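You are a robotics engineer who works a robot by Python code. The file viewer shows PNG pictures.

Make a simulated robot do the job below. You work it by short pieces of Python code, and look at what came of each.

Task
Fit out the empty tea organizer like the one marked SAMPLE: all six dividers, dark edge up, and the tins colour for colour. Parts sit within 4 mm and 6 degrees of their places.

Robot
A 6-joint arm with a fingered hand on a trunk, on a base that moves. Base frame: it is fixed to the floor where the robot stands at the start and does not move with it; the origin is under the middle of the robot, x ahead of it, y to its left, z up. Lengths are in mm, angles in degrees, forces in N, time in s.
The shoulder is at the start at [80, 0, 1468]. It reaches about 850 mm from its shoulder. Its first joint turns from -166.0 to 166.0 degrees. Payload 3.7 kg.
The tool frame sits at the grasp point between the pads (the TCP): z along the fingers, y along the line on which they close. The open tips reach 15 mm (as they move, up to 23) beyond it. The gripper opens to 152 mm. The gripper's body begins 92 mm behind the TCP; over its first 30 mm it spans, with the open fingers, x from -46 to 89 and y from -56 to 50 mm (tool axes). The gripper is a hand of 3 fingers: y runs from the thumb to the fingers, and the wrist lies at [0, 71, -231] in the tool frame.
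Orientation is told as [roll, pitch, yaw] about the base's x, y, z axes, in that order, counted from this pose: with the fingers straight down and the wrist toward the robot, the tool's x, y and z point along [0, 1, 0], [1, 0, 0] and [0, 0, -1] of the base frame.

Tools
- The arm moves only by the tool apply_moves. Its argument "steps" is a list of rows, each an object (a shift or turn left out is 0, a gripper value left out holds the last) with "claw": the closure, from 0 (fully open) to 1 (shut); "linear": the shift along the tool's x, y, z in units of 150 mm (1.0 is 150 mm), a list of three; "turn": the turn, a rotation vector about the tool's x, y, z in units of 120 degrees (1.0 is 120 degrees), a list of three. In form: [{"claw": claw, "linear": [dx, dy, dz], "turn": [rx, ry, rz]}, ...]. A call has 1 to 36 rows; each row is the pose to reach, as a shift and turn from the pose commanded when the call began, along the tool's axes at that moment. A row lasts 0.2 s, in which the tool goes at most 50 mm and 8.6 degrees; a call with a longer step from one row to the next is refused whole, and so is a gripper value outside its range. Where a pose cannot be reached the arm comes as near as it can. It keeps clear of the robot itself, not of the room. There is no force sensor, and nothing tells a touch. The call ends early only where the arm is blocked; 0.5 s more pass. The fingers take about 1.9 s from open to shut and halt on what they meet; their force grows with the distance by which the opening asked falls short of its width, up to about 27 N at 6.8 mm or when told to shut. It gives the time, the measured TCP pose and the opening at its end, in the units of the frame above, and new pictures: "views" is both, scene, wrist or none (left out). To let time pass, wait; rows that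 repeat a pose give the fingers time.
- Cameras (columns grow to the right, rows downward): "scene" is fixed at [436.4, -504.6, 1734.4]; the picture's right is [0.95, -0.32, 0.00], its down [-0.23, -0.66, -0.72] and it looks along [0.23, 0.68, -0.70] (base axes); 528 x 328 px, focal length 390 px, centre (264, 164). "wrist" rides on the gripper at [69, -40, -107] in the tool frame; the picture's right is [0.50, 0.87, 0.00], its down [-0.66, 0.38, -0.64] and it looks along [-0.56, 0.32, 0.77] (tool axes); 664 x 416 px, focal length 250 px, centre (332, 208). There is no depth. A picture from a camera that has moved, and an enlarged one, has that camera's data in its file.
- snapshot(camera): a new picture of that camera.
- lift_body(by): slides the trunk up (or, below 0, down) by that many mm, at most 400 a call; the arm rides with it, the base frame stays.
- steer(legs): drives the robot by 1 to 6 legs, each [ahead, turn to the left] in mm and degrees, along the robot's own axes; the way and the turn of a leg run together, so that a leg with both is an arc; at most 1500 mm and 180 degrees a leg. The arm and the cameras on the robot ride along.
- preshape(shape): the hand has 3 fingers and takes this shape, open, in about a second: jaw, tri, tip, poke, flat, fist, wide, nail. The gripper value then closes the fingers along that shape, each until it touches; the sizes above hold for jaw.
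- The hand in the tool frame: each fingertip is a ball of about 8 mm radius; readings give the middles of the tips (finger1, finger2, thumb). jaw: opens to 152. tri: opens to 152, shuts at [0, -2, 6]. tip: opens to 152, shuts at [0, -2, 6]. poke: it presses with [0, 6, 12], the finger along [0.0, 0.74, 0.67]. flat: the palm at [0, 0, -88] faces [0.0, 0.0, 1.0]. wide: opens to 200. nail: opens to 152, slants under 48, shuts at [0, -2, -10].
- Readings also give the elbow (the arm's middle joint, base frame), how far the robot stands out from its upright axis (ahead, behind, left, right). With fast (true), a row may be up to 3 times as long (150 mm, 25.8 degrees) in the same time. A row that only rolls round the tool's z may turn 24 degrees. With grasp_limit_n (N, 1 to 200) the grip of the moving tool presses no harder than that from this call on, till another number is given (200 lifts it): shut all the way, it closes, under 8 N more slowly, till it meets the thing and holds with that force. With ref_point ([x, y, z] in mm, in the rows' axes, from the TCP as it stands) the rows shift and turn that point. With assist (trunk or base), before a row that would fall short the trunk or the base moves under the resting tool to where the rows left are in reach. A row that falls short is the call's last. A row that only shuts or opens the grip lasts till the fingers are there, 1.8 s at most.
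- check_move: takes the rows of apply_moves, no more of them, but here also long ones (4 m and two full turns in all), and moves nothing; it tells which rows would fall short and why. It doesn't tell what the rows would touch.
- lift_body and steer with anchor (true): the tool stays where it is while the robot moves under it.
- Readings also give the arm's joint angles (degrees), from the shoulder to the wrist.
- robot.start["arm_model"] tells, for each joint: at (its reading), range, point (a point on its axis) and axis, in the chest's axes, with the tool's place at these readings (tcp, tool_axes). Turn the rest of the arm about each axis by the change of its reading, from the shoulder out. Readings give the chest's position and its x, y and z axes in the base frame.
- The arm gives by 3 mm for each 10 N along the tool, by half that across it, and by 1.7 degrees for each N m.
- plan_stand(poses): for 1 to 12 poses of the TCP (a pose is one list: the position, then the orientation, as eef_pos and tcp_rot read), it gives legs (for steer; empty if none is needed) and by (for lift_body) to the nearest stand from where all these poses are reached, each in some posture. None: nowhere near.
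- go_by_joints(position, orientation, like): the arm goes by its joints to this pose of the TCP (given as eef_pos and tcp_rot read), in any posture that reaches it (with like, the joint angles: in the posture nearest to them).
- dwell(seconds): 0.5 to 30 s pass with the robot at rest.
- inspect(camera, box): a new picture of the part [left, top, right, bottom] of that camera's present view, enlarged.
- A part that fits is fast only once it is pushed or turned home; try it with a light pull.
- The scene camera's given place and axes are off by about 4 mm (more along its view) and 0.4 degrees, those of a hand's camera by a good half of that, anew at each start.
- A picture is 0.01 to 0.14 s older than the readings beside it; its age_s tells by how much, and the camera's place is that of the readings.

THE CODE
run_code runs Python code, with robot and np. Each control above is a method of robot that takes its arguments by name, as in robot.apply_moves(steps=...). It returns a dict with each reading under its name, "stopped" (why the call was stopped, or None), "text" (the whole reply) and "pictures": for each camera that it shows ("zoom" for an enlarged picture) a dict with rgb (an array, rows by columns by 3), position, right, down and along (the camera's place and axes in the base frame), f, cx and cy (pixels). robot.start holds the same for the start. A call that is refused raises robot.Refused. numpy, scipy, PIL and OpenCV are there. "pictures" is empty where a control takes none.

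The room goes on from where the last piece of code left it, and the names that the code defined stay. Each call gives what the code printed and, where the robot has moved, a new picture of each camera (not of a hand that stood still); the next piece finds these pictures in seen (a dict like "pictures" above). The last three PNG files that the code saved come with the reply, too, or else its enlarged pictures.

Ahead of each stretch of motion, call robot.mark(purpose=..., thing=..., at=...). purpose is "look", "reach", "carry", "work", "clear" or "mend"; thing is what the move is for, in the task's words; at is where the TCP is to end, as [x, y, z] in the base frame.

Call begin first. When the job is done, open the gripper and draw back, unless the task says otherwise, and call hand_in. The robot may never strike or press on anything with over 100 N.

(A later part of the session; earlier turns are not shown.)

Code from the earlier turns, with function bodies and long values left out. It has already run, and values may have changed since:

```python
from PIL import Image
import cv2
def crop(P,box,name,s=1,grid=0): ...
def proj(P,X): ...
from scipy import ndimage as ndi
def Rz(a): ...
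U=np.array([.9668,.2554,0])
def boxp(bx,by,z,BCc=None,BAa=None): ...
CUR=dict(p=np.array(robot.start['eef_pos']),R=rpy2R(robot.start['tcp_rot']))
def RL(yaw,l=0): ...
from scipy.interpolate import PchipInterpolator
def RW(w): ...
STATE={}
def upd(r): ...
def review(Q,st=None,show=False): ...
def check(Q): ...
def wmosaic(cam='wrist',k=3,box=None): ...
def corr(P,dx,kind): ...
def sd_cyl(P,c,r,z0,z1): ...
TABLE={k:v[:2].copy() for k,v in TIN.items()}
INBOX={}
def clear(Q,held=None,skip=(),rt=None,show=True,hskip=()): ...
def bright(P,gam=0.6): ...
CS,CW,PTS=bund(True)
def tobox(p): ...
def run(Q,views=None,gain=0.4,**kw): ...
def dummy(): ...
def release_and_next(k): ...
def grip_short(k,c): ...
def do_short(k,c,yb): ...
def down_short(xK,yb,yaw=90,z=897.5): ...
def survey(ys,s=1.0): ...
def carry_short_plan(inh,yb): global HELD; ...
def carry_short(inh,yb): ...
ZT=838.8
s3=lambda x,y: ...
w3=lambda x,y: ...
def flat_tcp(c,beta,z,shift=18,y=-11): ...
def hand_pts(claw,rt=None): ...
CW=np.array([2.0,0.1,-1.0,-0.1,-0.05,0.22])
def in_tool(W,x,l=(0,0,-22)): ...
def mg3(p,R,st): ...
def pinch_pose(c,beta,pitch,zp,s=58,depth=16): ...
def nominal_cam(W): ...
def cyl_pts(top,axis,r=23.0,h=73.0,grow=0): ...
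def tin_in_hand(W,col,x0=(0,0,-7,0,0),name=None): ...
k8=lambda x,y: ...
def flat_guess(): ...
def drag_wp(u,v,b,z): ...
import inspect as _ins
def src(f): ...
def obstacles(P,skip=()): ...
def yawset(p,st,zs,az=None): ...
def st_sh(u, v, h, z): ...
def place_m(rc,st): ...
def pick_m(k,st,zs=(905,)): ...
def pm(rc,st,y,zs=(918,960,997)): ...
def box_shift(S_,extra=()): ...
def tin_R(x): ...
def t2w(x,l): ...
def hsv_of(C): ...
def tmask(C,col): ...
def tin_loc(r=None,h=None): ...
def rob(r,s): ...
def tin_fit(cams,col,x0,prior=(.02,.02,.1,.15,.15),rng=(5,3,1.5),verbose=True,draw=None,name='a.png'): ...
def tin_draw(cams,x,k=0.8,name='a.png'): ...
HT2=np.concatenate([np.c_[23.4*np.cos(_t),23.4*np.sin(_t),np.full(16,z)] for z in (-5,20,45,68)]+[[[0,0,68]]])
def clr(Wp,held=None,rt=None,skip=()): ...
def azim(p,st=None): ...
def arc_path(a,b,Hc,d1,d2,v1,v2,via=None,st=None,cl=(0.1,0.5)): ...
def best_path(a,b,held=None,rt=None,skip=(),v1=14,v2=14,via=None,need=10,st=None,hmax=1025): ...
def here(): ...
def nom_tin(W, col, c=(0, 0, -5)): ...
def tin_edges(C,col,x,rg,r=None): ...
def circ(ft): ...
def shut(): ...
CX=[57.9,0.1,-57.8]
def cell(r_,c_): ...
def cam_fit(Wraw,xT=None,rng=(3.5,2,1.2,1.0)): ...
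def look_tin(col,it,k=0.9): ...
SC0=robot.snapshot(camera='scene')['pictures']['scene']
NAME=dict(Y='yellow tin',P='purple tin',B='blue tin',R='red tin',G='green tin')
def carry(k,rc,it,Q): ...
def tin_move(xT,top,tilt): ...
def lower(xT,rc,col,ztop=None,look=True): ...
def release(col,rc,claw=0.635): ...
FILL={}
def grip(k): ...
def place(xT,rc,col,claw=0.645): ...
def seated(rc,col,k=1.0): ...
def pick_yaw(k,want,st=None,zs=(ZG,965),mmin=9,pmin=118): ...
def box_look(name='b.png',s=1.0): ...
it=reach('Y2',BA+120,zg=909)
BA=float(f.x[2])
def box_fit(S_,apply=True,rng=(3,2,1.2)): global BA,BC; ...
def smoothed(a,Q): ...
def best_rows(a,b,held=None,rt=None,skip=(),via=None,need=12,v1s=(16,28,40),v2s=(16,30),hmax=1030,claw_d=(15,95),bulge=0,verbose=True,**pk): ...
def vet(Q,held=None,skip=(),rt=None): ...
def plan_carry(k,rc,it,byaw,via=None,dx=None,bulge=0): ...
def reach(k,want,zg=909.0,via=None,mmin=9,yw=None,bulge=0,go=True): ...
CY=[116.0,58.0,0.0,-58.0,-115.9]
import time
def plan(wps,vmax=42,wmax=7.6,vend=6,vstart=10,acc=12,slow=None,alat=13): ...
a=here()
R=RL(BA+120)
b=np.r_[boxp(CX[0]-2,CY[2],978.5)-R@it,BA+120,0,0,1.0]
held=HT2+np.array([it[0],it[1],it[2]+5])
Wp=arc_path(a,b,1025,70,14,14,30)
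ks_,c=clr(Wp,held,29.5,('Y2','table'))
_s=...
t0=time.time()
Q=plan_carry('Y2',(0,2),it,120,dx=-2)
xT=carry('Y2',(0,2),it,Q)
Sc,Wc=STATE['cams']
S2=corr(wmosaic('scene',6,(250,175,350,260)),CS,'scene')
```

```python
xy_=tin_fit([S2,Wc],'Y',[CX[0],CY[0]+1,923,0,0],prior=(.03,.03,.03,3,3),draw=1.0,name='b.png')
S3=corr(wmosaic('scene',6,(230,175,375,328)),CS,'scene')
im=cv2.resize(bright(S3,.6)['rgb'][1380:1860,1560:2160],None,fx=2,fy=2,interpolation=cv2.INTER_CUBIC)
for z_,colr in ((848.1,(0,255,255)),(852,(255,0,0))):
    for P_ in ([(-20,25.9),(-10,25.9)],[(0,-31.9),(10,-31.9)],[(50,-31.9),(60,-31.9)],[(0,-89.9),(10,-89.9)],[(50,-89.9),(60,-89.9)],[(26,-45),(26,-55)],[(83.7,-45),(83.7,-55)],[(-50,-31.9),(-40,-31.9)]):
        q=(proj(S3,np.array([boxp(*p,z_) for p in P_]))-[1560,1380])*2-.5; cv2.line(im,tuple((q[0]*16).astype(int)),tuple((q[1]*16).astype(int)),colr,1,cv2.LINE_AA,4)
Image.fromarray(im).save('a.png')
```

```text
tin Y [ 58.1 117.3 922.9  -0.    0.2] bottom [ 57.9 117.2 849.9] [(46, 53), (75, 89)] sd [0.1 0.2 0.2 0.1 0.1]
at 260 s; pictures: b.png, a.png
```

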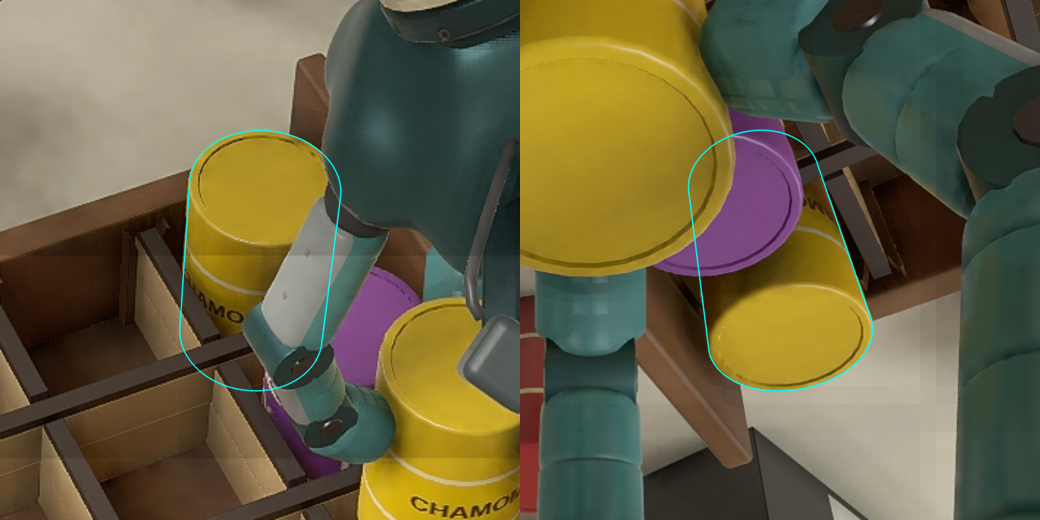

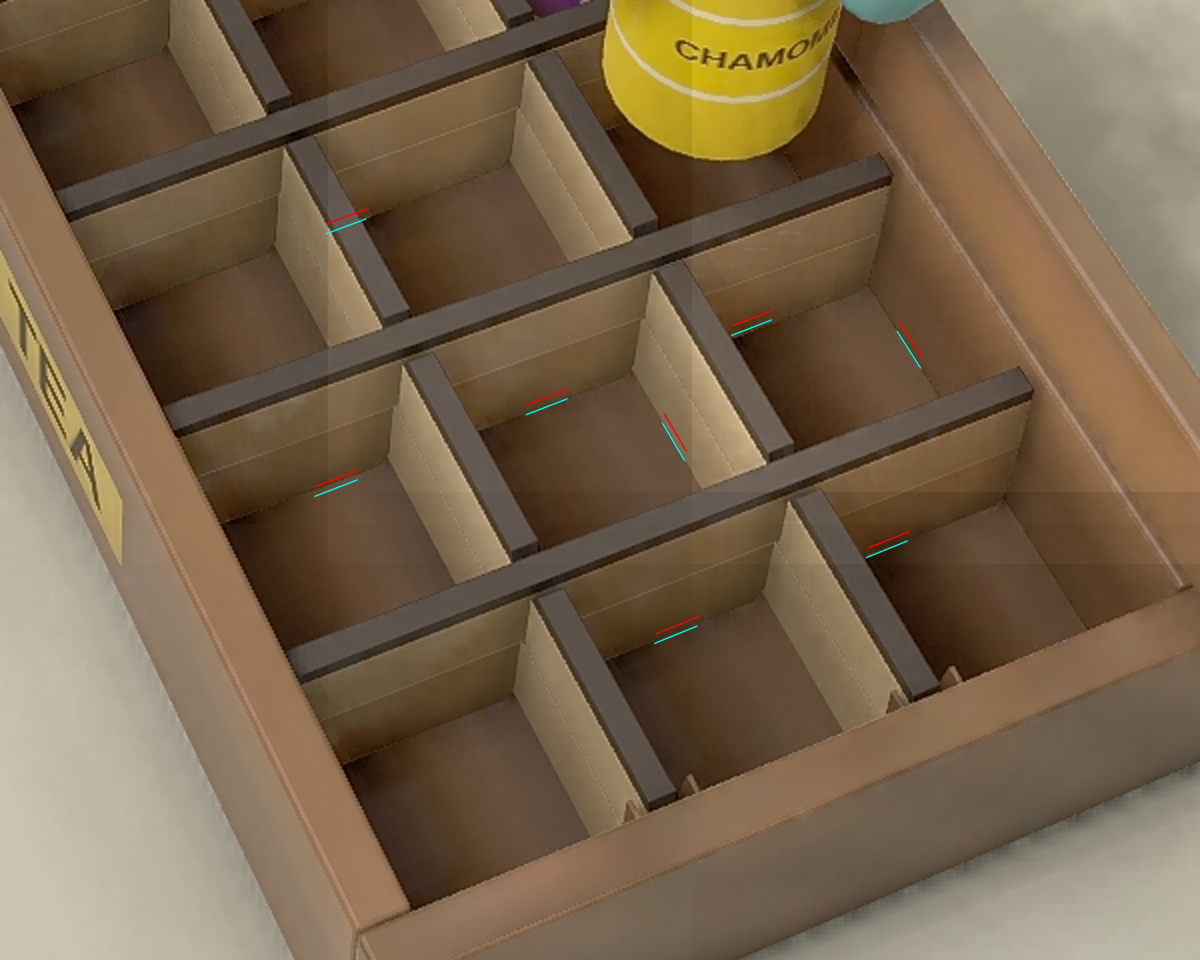

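```python
ZS=922.8
for f_ in (lower,seated,box_look):
    pass
def lower(xT,rc,col,ztop=None,look=False):
    back=rc[0]==0; depth=xT[2]-(CUR['p'][2]-6); cx,cy=CX[rc[0]],CY[rc[1]]
    if ztop is None: ztop=max(926.0,919.0+depth) if back else 925.5
    ty=-2.0 if back else float(np.clip(xT[4],-.5,.5)); tx=float(np.clip(xT[3],-.5,.5)); off=lambda t:(tin_R([0,0,0,tx,t])@[0,0,73])[:2]
    t1=(xT[4]+ty)/2 if back else ty
    w1=tin_move(xT,[*(np.array([cx,cy])+off(t1)),min(xT[2]-2,973.5)],(tx,t1))
    w2=tin_move(xT,[*(np.array([cx+(.5 if back else 0),cy])+off(ty)*(1 if back else .6)),ztop],(tx,ty))
    Q=plan([w1,w2],vmax=13,wmax=2,vstart=4,vend=5,acc=3,alat=3); m=review(Q); clear(Q,rt=29.5); assert m>0
    r=run(Q,gain=0); print(r['fingertips'])
    return look_tin(col,np.r_[circ(r['fingertips'])[0],-(depth-6)],k=1.0) if look else None
def seated(rc,col,k=1.0):
    q=proj(SC0,np.r_[cell(*rc),910][None])[0]; x0=[CX[rc[0]],CY[rc[1]],ZS,0,0]
    S_=wmosaic('scene',6,(int(q[0])-42,int(q[1])-30,min(528,int(q[0])+42),min(328,int(q[1])+24))); W1=wmosaic(); Sc=corr(S_,CS,'scene'); Wc=corr(W1,cam_fit(W1,np.array(x0)),'wrist')
    return tin_fit([Sc,Wc],col,x0,prior=(.03,.03,.3,1,1),draw=k)
def box_look(name='b.png',s=0.8):
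    S_=wmosaic('scene',6,(230,175,375,328)); box_fit(S_); Sc=corr(S_,CS,'scene'); im=bright(S_,.8)['rgb'].copy()
    for rc,col in FILL.items():
        c0=np.array([CX[rc[0]],CY[rc[1]]]); INBOX[rc]=cell(*rc)
        x=tin_fit([Sc],col,[*c0,ZS,0,0],prior=(.03,.03,9,9,9),rng=(3.5,2.5,1.5),verbose=False)
        if x is None: continue
        print(rc,col,(x[:2]-c0).round(1),end='; '); INBOX[rc]=boxp(*np.clip(x[:2],c0-2.5,c0+2.5),0)[:2]
        t=np.linspace(0,2*np.pi,60); q=proj(Sc,t2w(x,np.c_[23.4*np.cos(t),23.4*np.sin(t),0*t])); cv2.polylines(im,[((q-.5)*16).astype(np.int32)],True,(0,255,255),1,cv2.LINE_AA,4)
    print(); crop(dict(rgb=im),(1400,1080,2230,1960),name,s)
_obs1=obstacles
def obstacles(P,skip=()):
    o=_obs1(P,skip)
    for k,c_ in INBOX.items(): o['in%d%d'%k]=sd_cyl(P,c_,23.4,ZT+10,ZS)
    for k,c_ in TABLE.items():
        if k not in skip: o[k]=sd_cyl(P,c_,23.4,ZT,ZT+74)
    return o
def vet(Q,held=None,skip=(),rt=None):
    m=review(Q); mm=min(mg3(q[:3],RW(q),CUR['st']) for q in Q); X=smoothed(here(),Q); ks_,c=clr(X,held,rt,skip); a=here()
    far=np.minimum(np.linalg.norm(X[:,:2]-a[:2],axis=1),np.linalg.norm(X[:,:2]-Q[-1][:2],axis=1))>12
    print('mast',round(mm,1),'ends',[(ks_[j],round(float(c[j].min()),1)) for j in c.min(1).argsort()[:4]],'way',[(ks_[j],round(float(c[j][far].min()),1)) for j in c[:,far].min(1).argsort()[:3]])
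    assert check(Q) and m>0 and mm>-1
x=place(xT,(0,2),'Y')
```

```text
rows 7 min margin 19.5 at 0 min j2 11.0
clear: [('hand-in01', -2.4, 6), ('hand-hiback', 0.5, 6), ('hand-back', 17.3, 6), ('hand-div1', 17.6, 6), ('hand-div3', 19.3, 6), ('hand-div5', 19.6, 6), ('hand-div0', 47.8, 6)]
t 262.4 pos [758.5, 8.4, 926.5] err [-0.5 -1.4  1.5  0.2 -0.2 -0. ] w 43.4 q [  25.   11.    0.  107.  -27.  -86. -140.] zc 1392.8 stopped None
[[24.6, 14.9, 6.0], [-24.9, 13.4, 5.9], [-0.1, -30.3, 6.0]]
t 263.3 pos [757.8, 9.2, 927.9] err [ 0.3 -0.5 -0.1  0.2 -0.   0.2] w 49.8 q [  25.   11.    0.  107.  -27.  -86. -140.] zc 1393.3 stopped None
[[29.0, 17.4, 6.3], [-25.7, 15.2, 6.1], [-0.2, -35.2, 6.3]] r 33.1
cam [ 0.85 -0.44 -0.77  0.04  0.01 -0.17] 231 237
tin Y [ 58.5  -1.2 923.6   0.2  -0.6] bottom [ 59.2  -0.9 850.6] [(31, 53), (72, 97)] sd [0.2 0.2 0.3 0.2 0.2]
at 263 s; pictures: scene, wrist, a.png
```

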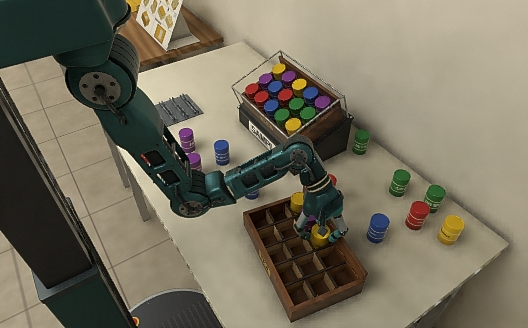

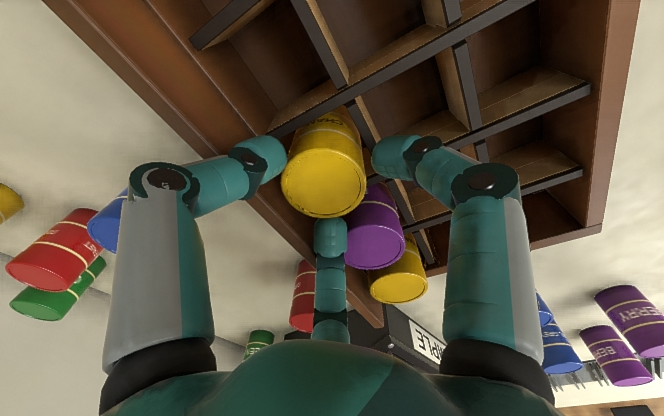

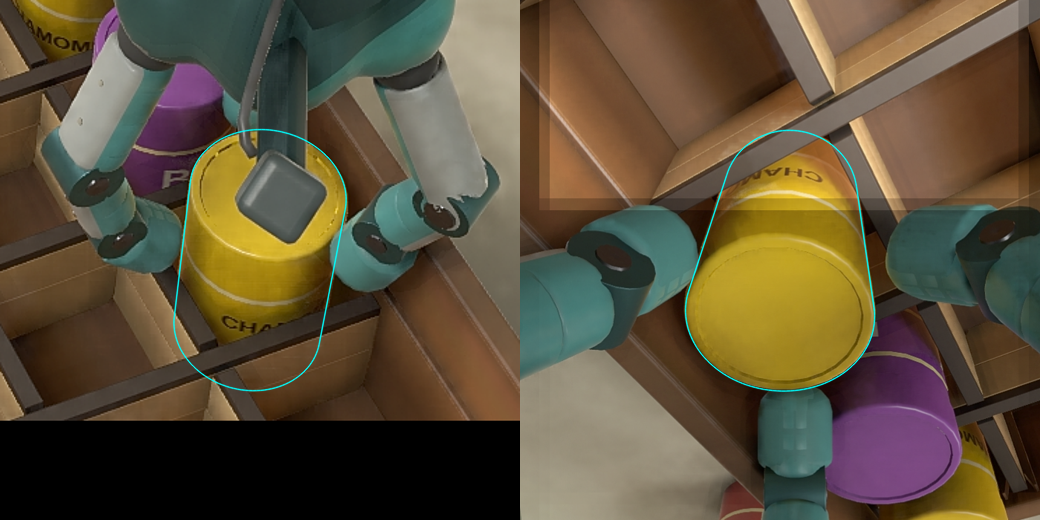

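```python
Q=reach('B3',BA+120,zg=910,go=False); print(np.array([np.r_[tobox(q[:3]),q[3]] for q in Q[:7]]).round(0))
assert all(tobox(q[:3])[0]<tobox(CUR['p'])[0]+3 for q in Q if q[2]<950 and tobox(q[:3])[0]<130)
def go_reach(k,Q):
    robot.mark(purpose='reach',thing=NAME[k[0]],at=[float(x) for x in Q[-1][:3]])
    r=run(Q,gain=0.5); return grip(k)
it=go_reach('B3',Q); box_look()
```

```text
B3 yaw 123 psi 136 margin 20.2 clear 53.7
path [963, 35, 110, 16, 26] 228
rows 11 min margin 21.1 at 10 min j2 11.4
mast 21.1 ends [('in01', -3.7), ('in02', -1.0), ('hiback', 0.3), ('B3', 7.5)] way [('hiback', 11.0), ('in02', 19.3), ('B3', 21.4)]
check: every row is in reach
[[ 55.   3. 940. 124.]
 [ 60.   2. 953. 124.]
 [ 76.  -1. 961. 124.]
 [102.  -5. 963. 124.]
 [135. -10. 962. 124.]
 [170. -16. 959. 123.]
 [198. -21. 954. 123.]]
t 266.1 pos [926.6, -8.0, 910.7] err [-1.  -1.5  0.7  0.2 -0.1  0.1] w 63.1 q [  23.   44.    0.   47.  -32.  -66. -124.] zc 1391.5 stopped None
before [-0.5 -0.6 -4.4] [ 0.5 -0.3]
shut 267.4 43.4 [[26.8, 15.9, 6.2], [-25.3, 13.7, 6.3], [-0.1, -28.4, 5.6]] centre [1.3 1. ] r 29.5 [926.6, -8.1, 910.4]
box [702.5   3. ] 3.99 change [0.03 0.01 0.01] from start [11.1  4.5] -2.8 318 319
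(0, 0) Y [0.7 1.6]; (0, 1) P [-0.4  2.3]; (0, 2) Y [ 1.5 -0.4];
at 267 s; pictures: scene, wrist, a.png, b.png
```

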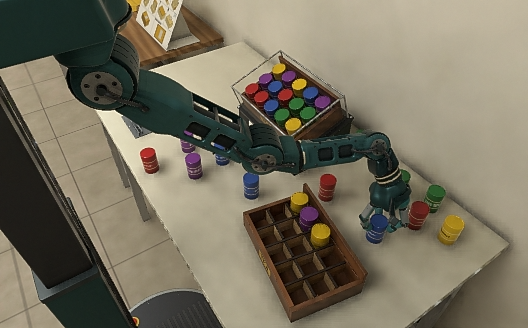

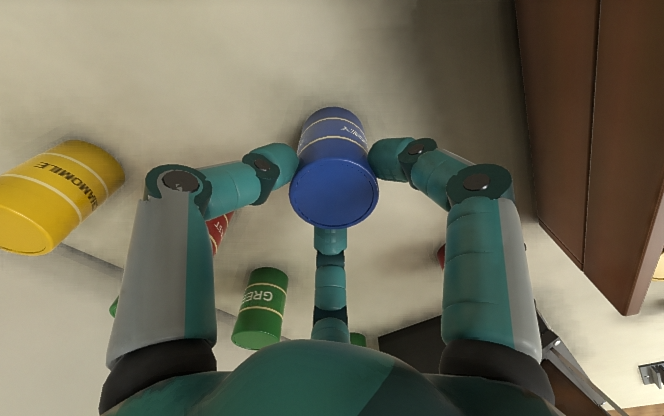

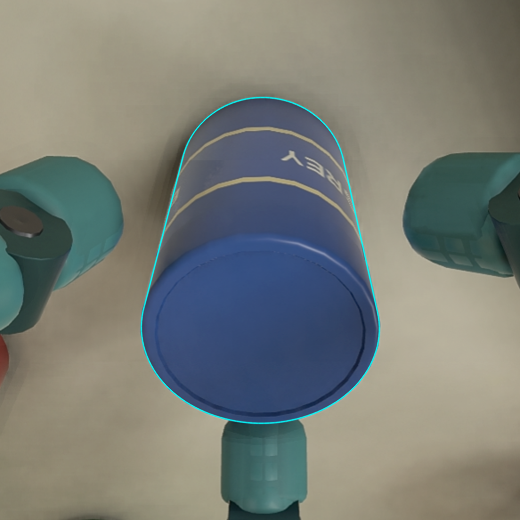

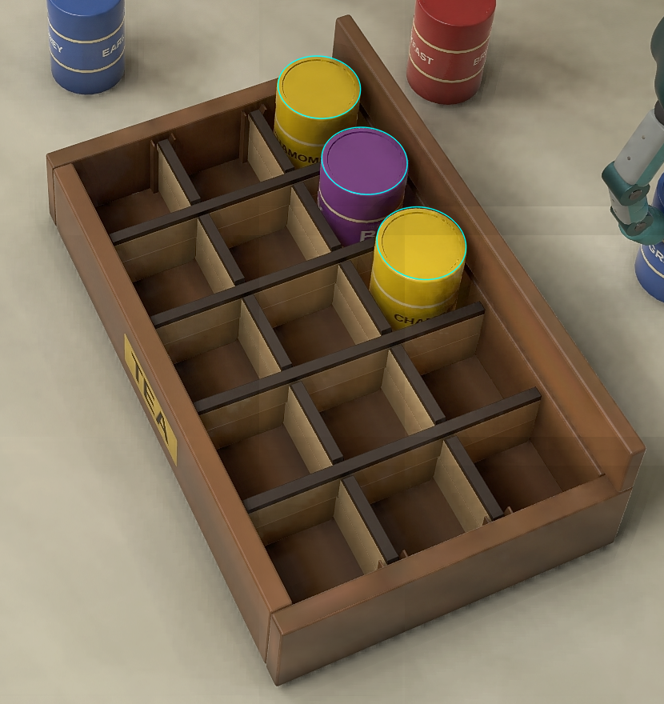

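```python
Q=plan_carry('B3',(0,3),it,119.5,dx=-1.5)
xT=carry('B3',(0,3),it,Q)
```

```text
path [1016, 130, 60, 14, 42] 271
rows 12 min margin 15.3 at 8 min j2 18.8
mast 15.3 ends [('hiback', 6.9), ('back', 9.7), ('in02', 11.5), ('div1', 13.8)] way [('hiback', 13.5), ('in02', 26.4), ('back', 48.5)]
check: every row is in reach
t 270.3 pos [766.0, -52.8, 972.8] err [ 1.5 -1.8 -1.3 -0.3 -0.2  0. ] w 43.2 q [  33.   19.    0.  107.  -23.  -92. -150.] zc 1391.5 stopped None
[[26.8, 15.9, 6.2], [-25.3, 13.7, 6.3], [-0.1, -28.4, 5.6]] [1.3 1. ] 29.5
cam [ 1.17  0.12 -0.35 -0.07  0.07 -0.06] 284 295
tin B [ 56.1 -60.  977.4   0.7  -0.2] bottom [ 56.3 -59.2 904.4] [(80, 80)] sd [0.2 0.3 0.3 0.2 0.2]
tin B [ 56.3 -59.5 977.    0.3   0. ] bottom [ 56.2 -59.2 904. ] [(63, 64), (79, 79)] sd [0.2 0.2 0.2 0.2 0.1]
at 270 s; pictures: scene, wrist, a.png
```

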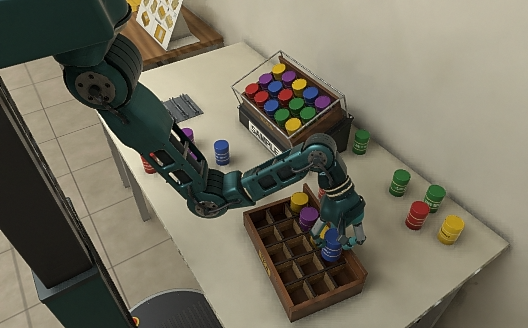

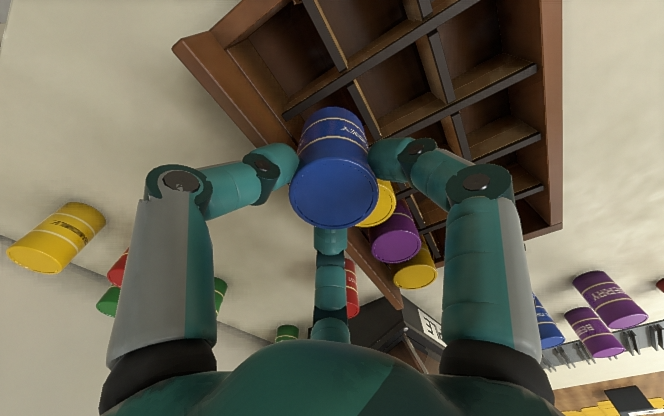

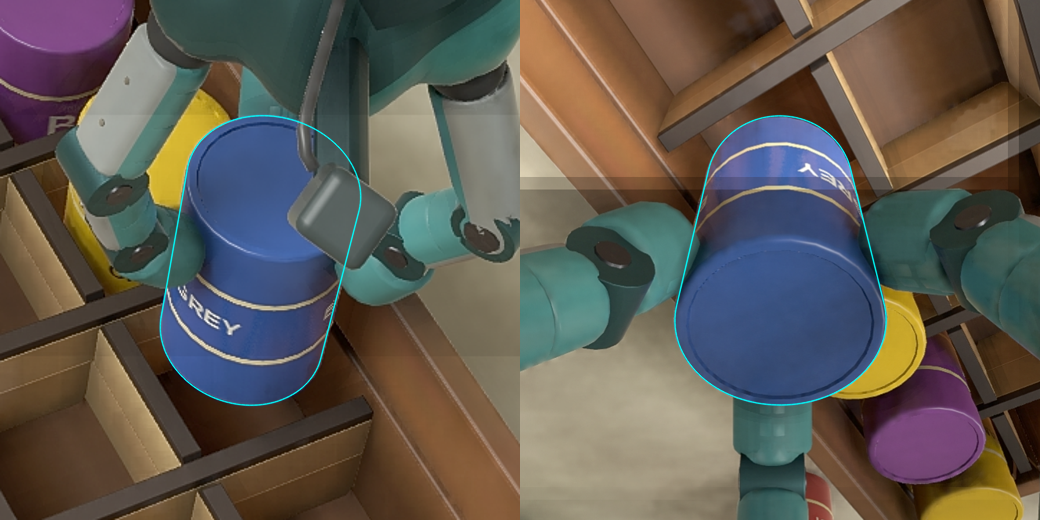

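```python
x=place(xT,(0,3),'B')
```

```text
rows 7 min margin 22.6 at 0 min j2 14.3
clear: [('hand-hiback', -1.4, 6), ('hand-in02', -0.1, 6), ('hand-back', 16.5, 6), ('hand-div1', 17.7, 6), ('hand-div4', 19.3, 6), ('hand-div5', 19.4, 6), ('hand-div0', 49.2, 6)]
t 272.0 pos [761.6, -48.0, 929.3] err [-3.3  2.8  4.2  0.4 -0.  -0.1] w 43.3 q [  33.   14.    0.  103.  -22.  -82. -146.] zc 1391.3 stopped None
[[26.8, 15.9, 6.2], [-25.3, 13.7, 6.3], [-0.1, -28.4, 5.6]]
CHECK: not released
cam [ 1.48  0.05 -0.32  0.01  0.03 -0.04] 274 277
tin B [ 53.3 -57.8 934.4   0.4  -3.4] bottom [ 57.6 -57.3 861.5] [(51, 53)] sd [0.2 0.4 0.3 1.1 0.4]
tin B [ 53.8 -56.3 933.8  -2.2  -2.7] bottom [ 57.3 -59.1 860.9] [(27, 31), (47, 49)] sd [0.2 0.3 0.3 1.1 0.4]
at 272 s; pictures: scene, wrist, a.png
```

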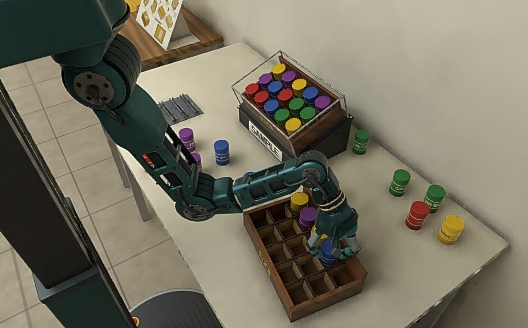

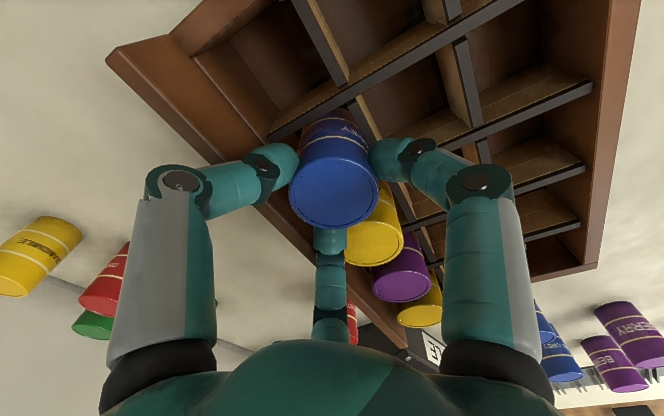

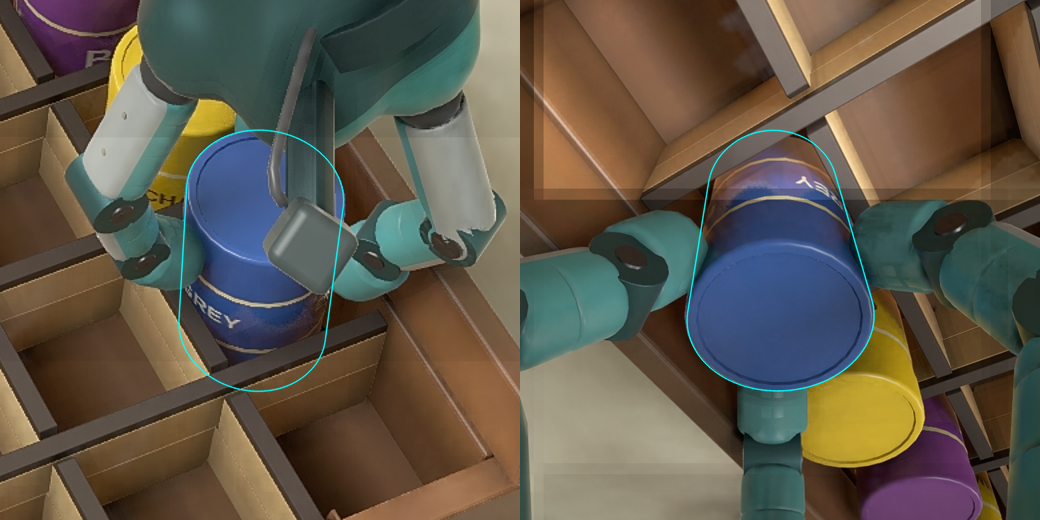

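```python
w=CUR['w'].copy(); d=Rz(BA)@np.array([-2.5,1.0,0])
robot.mark(purpose='clear',thing='blue tin',at=[float(w[0]),float(w[1]),float(w[2]+20)])
R0=np.array([np.r_[w[:2]+d[:2]*k_,w[2]+dz,w[3:],0.645] for k_,dz in ((0.8,5.5),(1,8.0))])
r=run(R0,gain=0); print(r['fingertips'],circ(r['fingertips']))
INBOX[(0,3)]=cell(0,3); FILL[(0,3)]='B'
x=seated((0,3),'B'); box_look()
```

```text
t 272.8 pos [763.1, -47.9, 935.3] err [0.8 2.  2.2 0.3 0.4 0. ] w 47.8 q [  33.   14.    0.  104.  -23.  -84. -146.] zc 1392.5 stopped None
[[29.9, 16.9, 6.0], [-26.3, 15.3, 5.8], [0.4, -30.9, 6.8]] (array([2.23, 0.97]), np.float64(31.925764814666277))
cam [ 0.32 -0.68 -2.06  0.1   0.01 -0.09] 282 287
tin B [ 56.7 -55.9 923.3  -0.4  -0.7] bottom [ 57.6 -56.4 850.3] [(28, 32), (61, 65)] sd [0.2 0.3 0.3 0.4 0.3]
box [702.6   3. ] 3.96 change [ 0.11 -0.02 -0.03] from start [11.2  4.4] -2.8 236 239
(0, 0) Y [0.5 1.6]; (0, 1) P [-0.6  2.5]; (0, 2) Y [0.4 1.3]; (0, 3) B [-1.3  2.5];
at 273 s; pictures: scene, wrist, a.png, b.png
```

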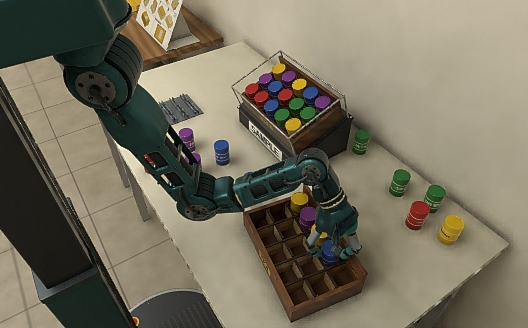

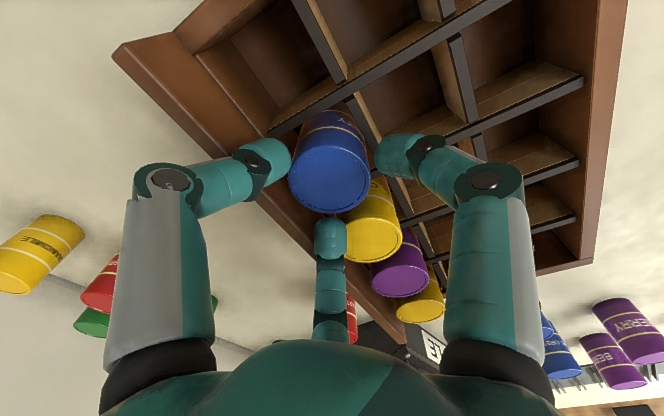

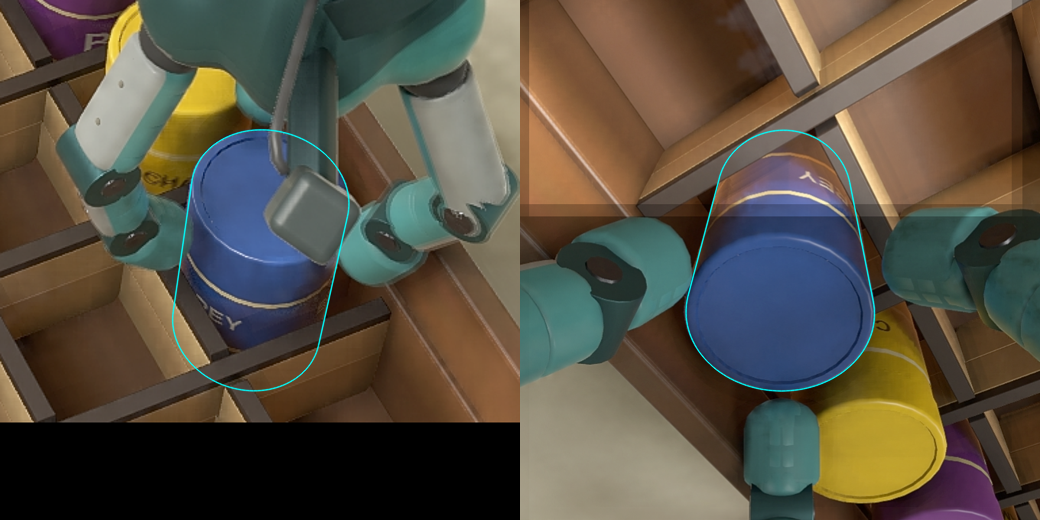

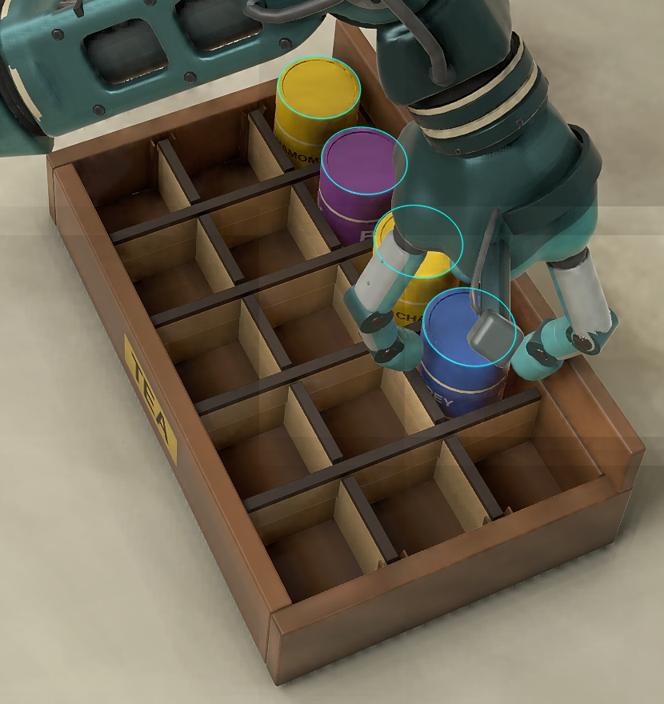

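```python
def grip(k):
    W1=wmosaic('wrist',3,(220,70,441,270)); x,it=nom_tin(W1,k[0],(0,0,CUR['p'][2]-913)); print('before',it.round(1),x[3:].round(1))
    tin_draw([corr(W1,CW,'wrist')],x)
    assert np.linalg.norm(it[:2])<5.5 and -11<it[2]<-1.5
    r=shut(); c,rr=circ(r['fingertips']); assert 27<rr<32.5
    return np.r_[c,it[2]]
Q=reach('P1',200,zg=909,via=list(40*U[:2]),go=False); print(np.array([np.r_[tobox(q[:3]),q[3]] for q in Q[:6]]).round(0))
it=go_reach('P1',Q); box_look()
```

```text
P1 yaw 200 psi 130 margin 16.7 clear 46.8
path [958, 70, 110, 16, 26] 678
rows 22 min margin 15.5 at 13 min j2 2.4
mast 15.5 ends [('hiback', 0.5), ('in02', 1.4), ('in03', 2.5), ('P1', 7.5)] way [('hiback', 12.6), ('in03', 17.5), ('in02', 17.5)]
check: every row is in reach
[[ 56. -57. 945. 123.]
 [ 55. -50. 953. 124.]
 [ 54. -32. 956. 125.]
 [ 50.  -6. 958. 128.]
 [ 45.  29. 958. 131.]
 [ 38.  69. 958. 136.]]
t 277.9 pos [513.1, 521.4, 910.2] err [ 1.2  1.   1.2 -0.   0.1 -0.3] w 63.6 q [ -63.   15.    0.   98.  -33.  -89. -129.] zc 1392.5 stopped None
before [ 1.9  1.4 -3.3] [0.5 0.4]
shut 279.2 42.3 [[26.7, 14.8, 6.3], [-26.0, 14.2, 5.4], [0.8, -29.4, 5.6]] centre [0.5 0.5] r 29.9 [513.3, 521.8, 910.2]
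box [702.5   3. ] 3.98 change [-0.09  0.02  0.03] from start [11.1  4.5] -2.8 310 311
(0, 0) Y [0.6 1.6]; (0, 1) P [-0.4  2.3]; (0, 2) Y [2.1 0.8]; (0, 3) B [-0.9  2.4];
at 279 s; pictures: scene, wrist, a.png, b.png
```

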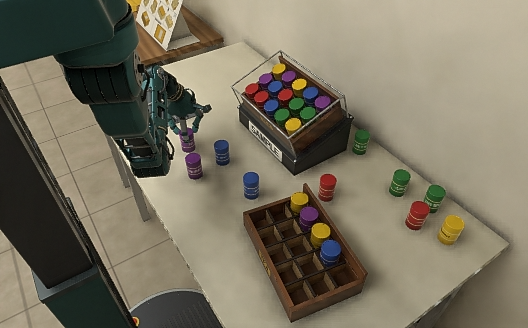

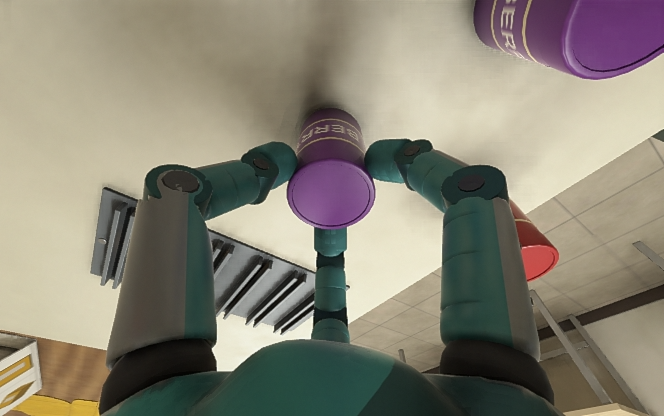

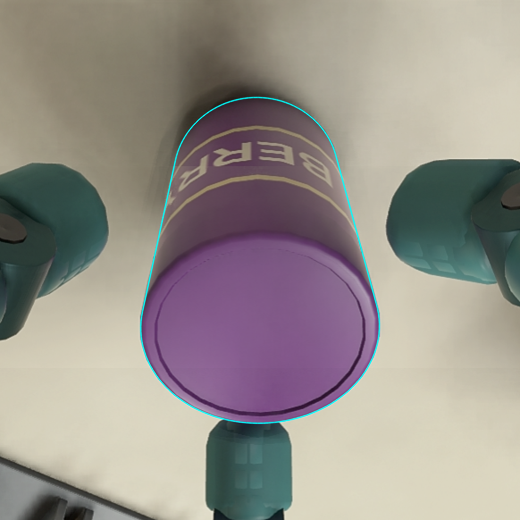

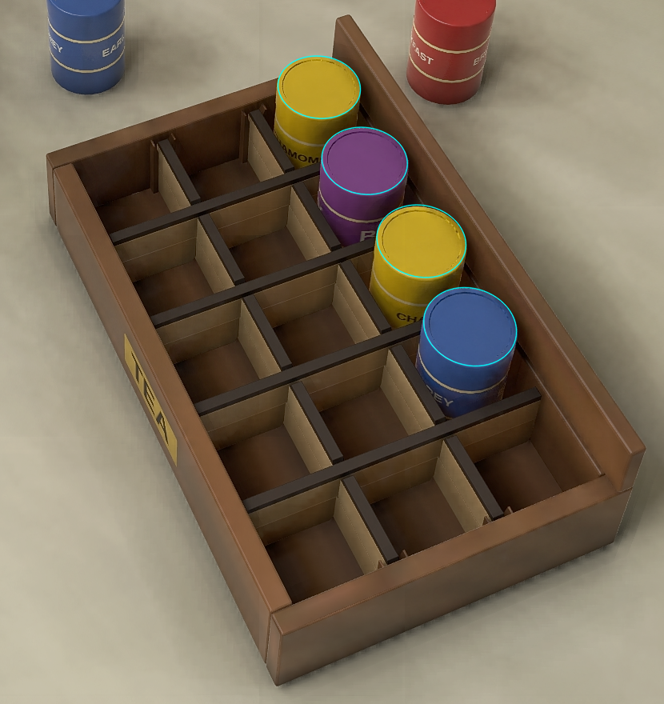

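```python
robot.mark(purpose='carry',thing='purple tin',at=[float(a) for a in np.r_[cell(0,4),925]])
r=robot.lift_body(by=78); upd(r); print(r['eef_pos'],r['chest position'],r['clock'],r['fingertips'])
Q=plan_carry('P1',(0,4),it,120,dx=-1.5); print(np.array([np.r_[tobox(q[:3]),q[3]] for q in Q[-8:]]).round(0))
xT=carry('P1',(0,4),it,Q)
```

```text
[513.0, 521.4, 988.7] [291.3, 107.4, 1469.9] 280.7 [[26.7, 14.8, 6.3], [-26.0, 14.2, 5.4], [-0.1, -28.4, 6.6]]
path [1015, 130, 60, 14, 30] 727
rows 23 min margin 15.9 at 9 min j2 -6.6
mast 15.9 ends [('hiback', 6.9), ('right', 9.2), ('back', 9.7), ('in03', 13.6)] way [('hiback', 15.6), ('in03', 19.4), ('in02', 23.2)]
check: every row is in reach
[[  17.    7. 1016.  131.]
 [  30.  -33. 1016.  128.]
 [  41.  -67. 1016.  126.]
 [  50.  -93. 1014.  125.]
 [  55. -110. 1010.  124.]
 [  57. -116. 1000.  124.]
 [  57. -116.  984.  124.]
 [  57. -116.  975.  124.]]
t 285.8 pos [768.8, -107.5, 973.6] err [ 1.3  1.3 -1.6  0.   0.1 -0.1] w 43.1 q [  41.   18.    0.   90.  -20.  -73. -150.] zc 1469.9 stopped None
[[24.9, 13.9, 5.5], [-26.0, 14.2, 5.4], [0.0, -28.9, 5.9]] [-0.6  0.1] 29.0
cam [ 1.41 -0.51 -1.44 -0.03  0.04 -0.06] 277 284
tin P [  58.1 -115.4  976.5   -0.6    0.8] bottom [  57.1 -116.1  903.5] [(80, 86)] sd [0.4 0.5 0.5 0.3 0.3]
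tin P [  58.7 -114.6  975.8   -1.     1.3] bottom [  57.  -115.9  902.8] [(55, 64), (78, 85)] sd [0.3 0.3 0.3 0.2 0.2]
at 286 s; pictures: scene, wrist, a.png
```

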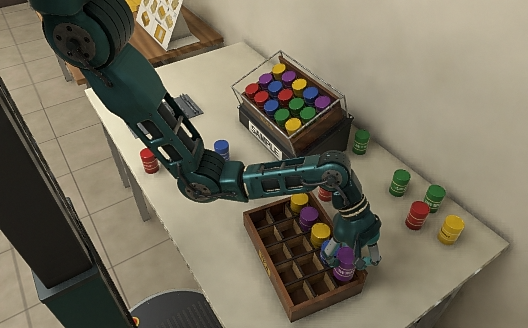

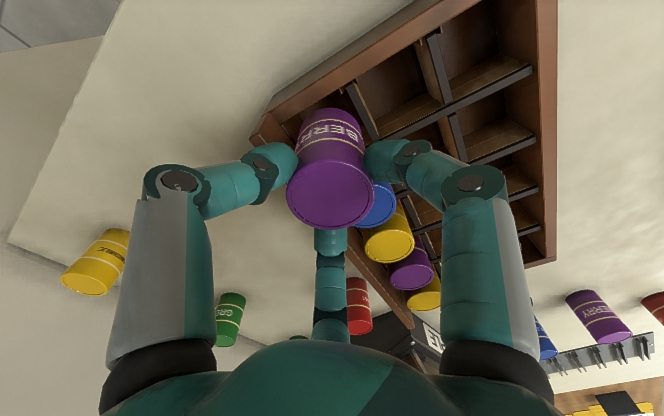

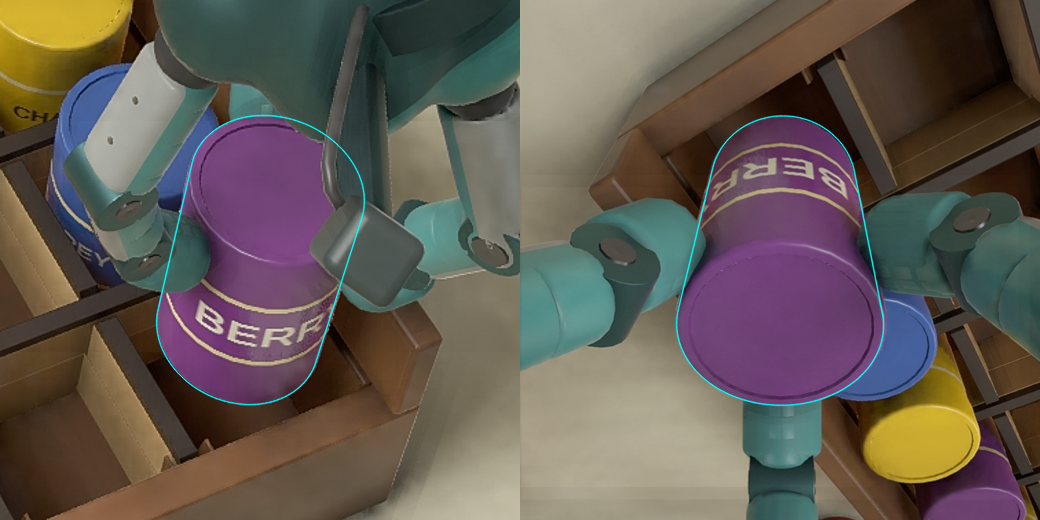

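```python
def place(xT,rc,col,claw=0.645,ztop=None):
    lower(xT,rc,col,ztop=ztop); e=STATE['err']; ft=np.array(STATE['r']['fingertips'])
    if np.linalg.norm(e[:3])>3.3 or np.abs(ft-np.array(STATE['ft'])).max()>2.8:
        print('CHECK: not released'); look_tin(col,np.r_[circ(ft)[0],-5],k=1.0); return None
    rr=release(col,rc,claw); return seated(rc,col)
x=place(xT,(0,4),'P',ztop=930.5)
```

```text
rows 8 min margin 21.6 at 1 min j2 15.5
clear: [('hand-hiback', 3.2, 7), ('hand-in03', 3.7, 7), ('hand-right', 18.4, 7), ('hand-div1', 21.1, 7), ('hand-back', 21.7, 7), ('hand-div4', 23.8, 7), ('hand-div0', 48.5, 7)]
t 287.9 pos [767.0, -109.9, 929.4] err [ 1.6 -1.   0.4  0.1 -0.1  0. ] w 43.1 q [  42.   16.    0.   84.  -18.  -62. -148.] zc 1469.9 stopped None
[[24.7, 15.5, 6.3], [-26.0, 14.2, 5.4], [0.0, -28.9, 5.9]]
t 288.8 pos [765.6, -109.6, 932.3] err [ 1.6 -0.6  0.3  0.1 -0.1  0.2] w 50.6 q [  42.   15.    0.   85.  -18.  -63. -148.] zc 1469.9 stopped None
[[29.0, 17.4, 6.7], [-30.3, 16.8, 6.6], [0.2, -32.6, 6.0]] r 33.7
cam [ 0.73 -0.15 -1.25  0.14  0.04 -0.21] 262 272
tin P [  57.  -115.2  922.6    0.2   -0.1] bottom [  57.1 -115.   849.6] [(24, 28), (48, 62)] sd [0.2 0.3 0.3 0.3 0.3]
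at 289 s; pictures: scene, wrist, a.png
```

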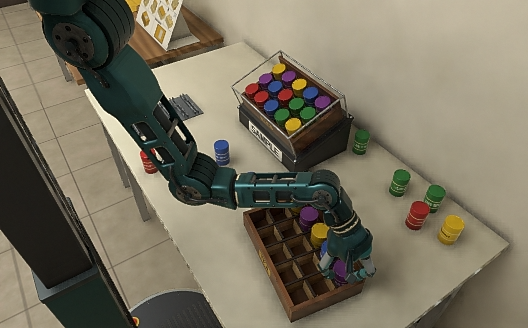

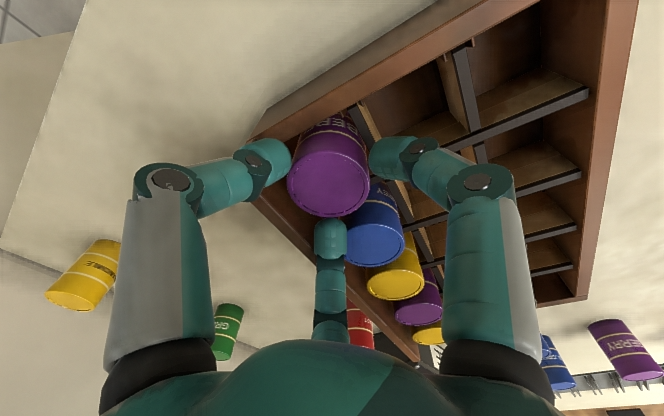

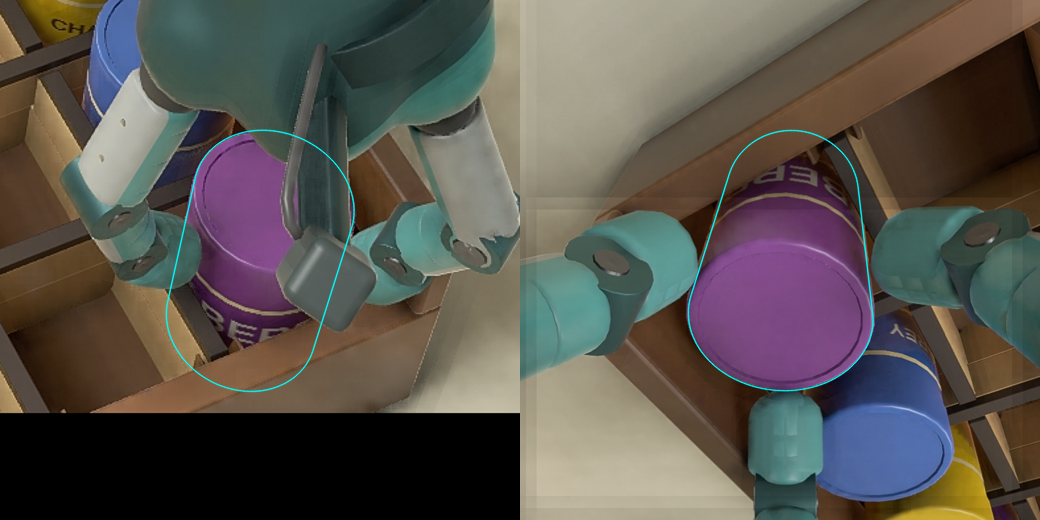

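```python
Q=reach('P2',BA+120,zg=908,via=list(25*U[:2]),go=False); print(np.array([np.r_[tobox(q[:3]),q[3]] for q in Q[:5]]).round(0))
it=go_reach('P2',Q); box_look()
Q=plan_carry('P2',(1,0),it,120,via=list(15*U[:2]))
xT=carry('P2',(1,0),it,Q)
```

```text
P2 yaw 180 psi 118 margin 16.8 clear 25.3
path [957, 130, 110, 16, 26] 612
rows 20 min margin 20.7 at 15 min j2 -11.6
mast 12.0 ends [('in04', 1.8), ('in03', 2.1), ('hiback', 2.9), ('P2', 7.5)] way [('hiback', 14.2), ('in04', 15.3), ('P2', 15.6)]
check: every row is in reach
[[  54. -116.  944.  124.]
 [  52. -110.  951.  124.]
 [  48.  -92.  953.  124.]
 [  41.  -66.  955.  125.]
 [  32.  -31.  957.  126.]]
t 293.3 pos [508.3, 388.5, 909.6] err [-0.5 -2.6  1.6  0.2 -0.1  0.1] w 62.4 q [ -61.   -5.    0.  105.  -39.  -89. -108.] zc 1469.9 stopped None
before [ 0.3 -0.3 -5.4] [0.3 0.1]
shut 294.7 44.1 [[24.2, 15.7, 6.4], [-25.6, 15.2, 6.1], [0.2, -30.9, 5.8]] centre [-0.5 -1. ] r 29.9 [508.3, 388.4, 909.2]
box [702.5   3. ] 3.99 change [0.01 0.   0.01] from start [11.1  4.5] -2.8 296 300
(0, 0) Y [0.6 1.6]; (0, 1) P [-0.4  2.3]; (0, 2) Y [2.1 0.8]; (0, 3) B [-1.   2.5]; (0, 4) P [-1.3  0.8]; 
path [995, 130, 110, 14, 16] 390
rows 14 min margin 12.8 at 5 min j2 -5.5
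mast 12.8 ends [('left', 9.1), ('in00', 11.9), ('div0', 13.9), ('div1', 14.0)] way [('B2', 14.6), ('in00', 18.0), ('left', 27.3)]
check: every row is in reach
t 297.9 pos [693.6, 120.5, 972.8] err [ 0.1  1.2 -0.3 -0.1  0.2 -0.2] w 43.9 q [   4.    0.    0.  114.  -36.  -95. -123.] zc 1469.9 stopped None
[[24.2, 15.7, 6.4], [-25.6, 15.2, 6.1], [0.2, -30.9, 5.8]] [-0.5 -1. ] 29.9
cam [ 0.3  -0.68  0.15 -0.02 -0.01 -0.1 ] 157 158
tin P [ -0.7 116.4 978.7   1.    1. ] bottom [ -1.9 117.7 905.7] [(89, 95)] sd [0.2 0.3 0.2 0.2 0.2]
tin P [ -0.2 117.  978.1   0.5   1.3] bottom [ -1.9 117.6 905.1] [(79, 86), (92, 98)] sd [0.2 0.3 0.2 0.2 0.1]
at 298 s; pictures: scene, wrist, b.png, a.png
```

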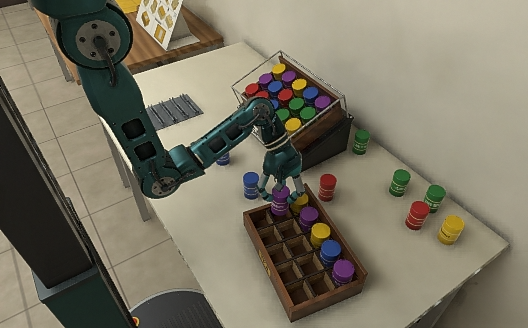

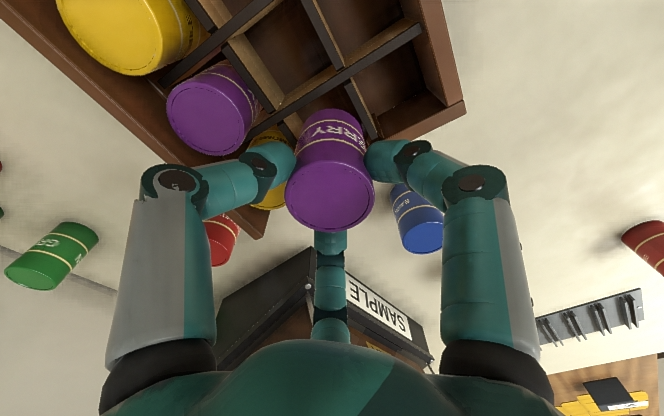

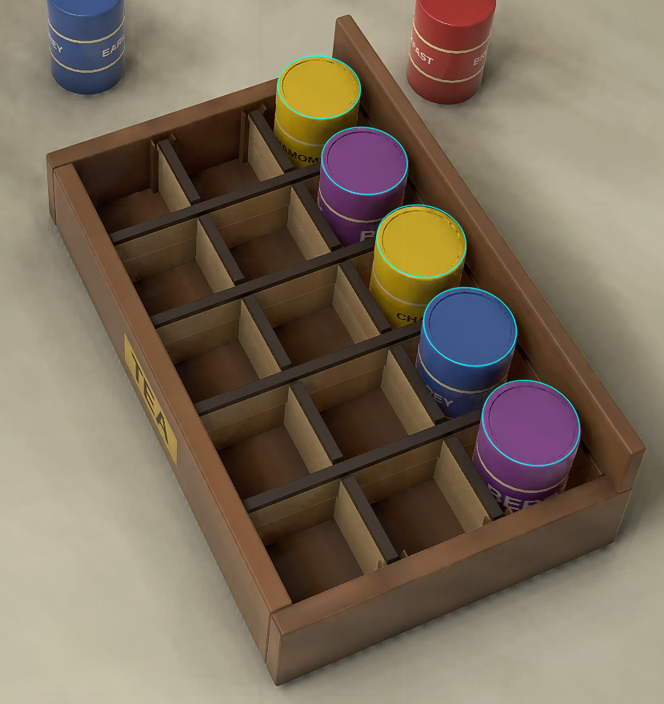

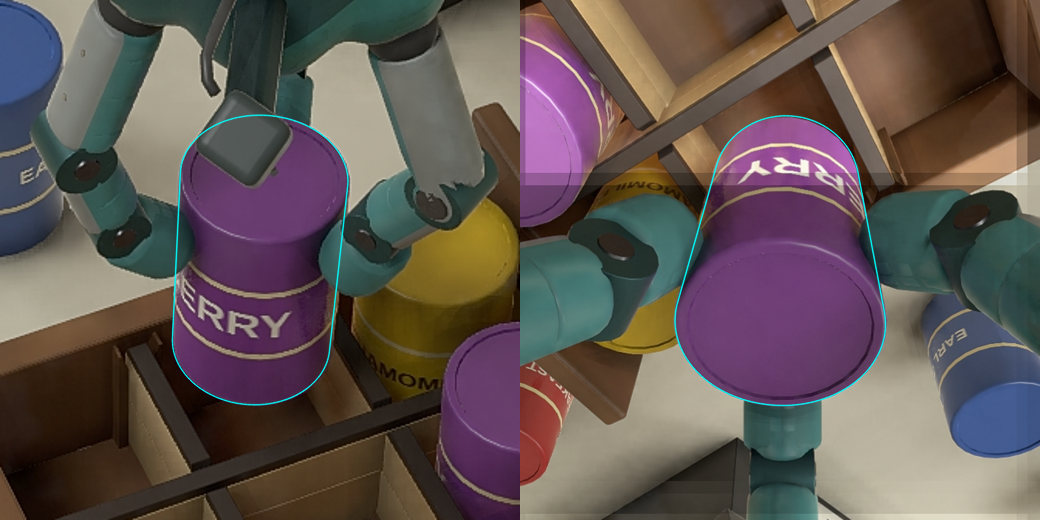

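```python
x=place(xT,(1,0),'P',ztop=925)
```

```text
rows 7 min margin 21.9 at 0 min j2 -1.8
clear: [('hand-left', 8.7, 6), ('hand-in01', 10.8, 6), ('hand-div0', 13.2, 6), ('hand-div2', 13.7, 6), ('hand-in00', 16.1, 6), ('hand-div1', 16.3, 6), ('hand-front', 44.2, 6)]
t 299.7 pos [694.3, 118.3, 921.2] err [-0.1 -0.3  1.4  0.1 -0.1 -0. ] w 43.9 q [   5.   -2.    0.  105.  -36.  -84. -116.] zc 1469.9 stopped None
[[24.2, 15.7, 6.4], [-25.6, 15.2, 6.1], [0.2, -30.9, 5.8]]
t 301.3 pos [694.5, 119.7, 923.8] err [ 0.1  1.1  1.   0.1 -0.2 -0. ] w 53.0 q [   5.   -2.    0.  105.  -36.  -85. -116.] zc 1469.9 stopped None
[[29.7, 17.3, 6.0], [-31.6, 18.8, 6.6], [0.0, -34.9, 6.0]] r 35.4
cam [ 0.51 -0.76  0.    0.06 -0.08 -0.09] 116 117
tin P [  0.1 115.8 923.1  -0.4  -1. ] bottom [  1.3 115.3 850.1] [(34, 49), (57, 66)] sd [0.2 0.3 0.3 0.4 0.3]
at 301 s; pictures: scene, wrist, a.png
```

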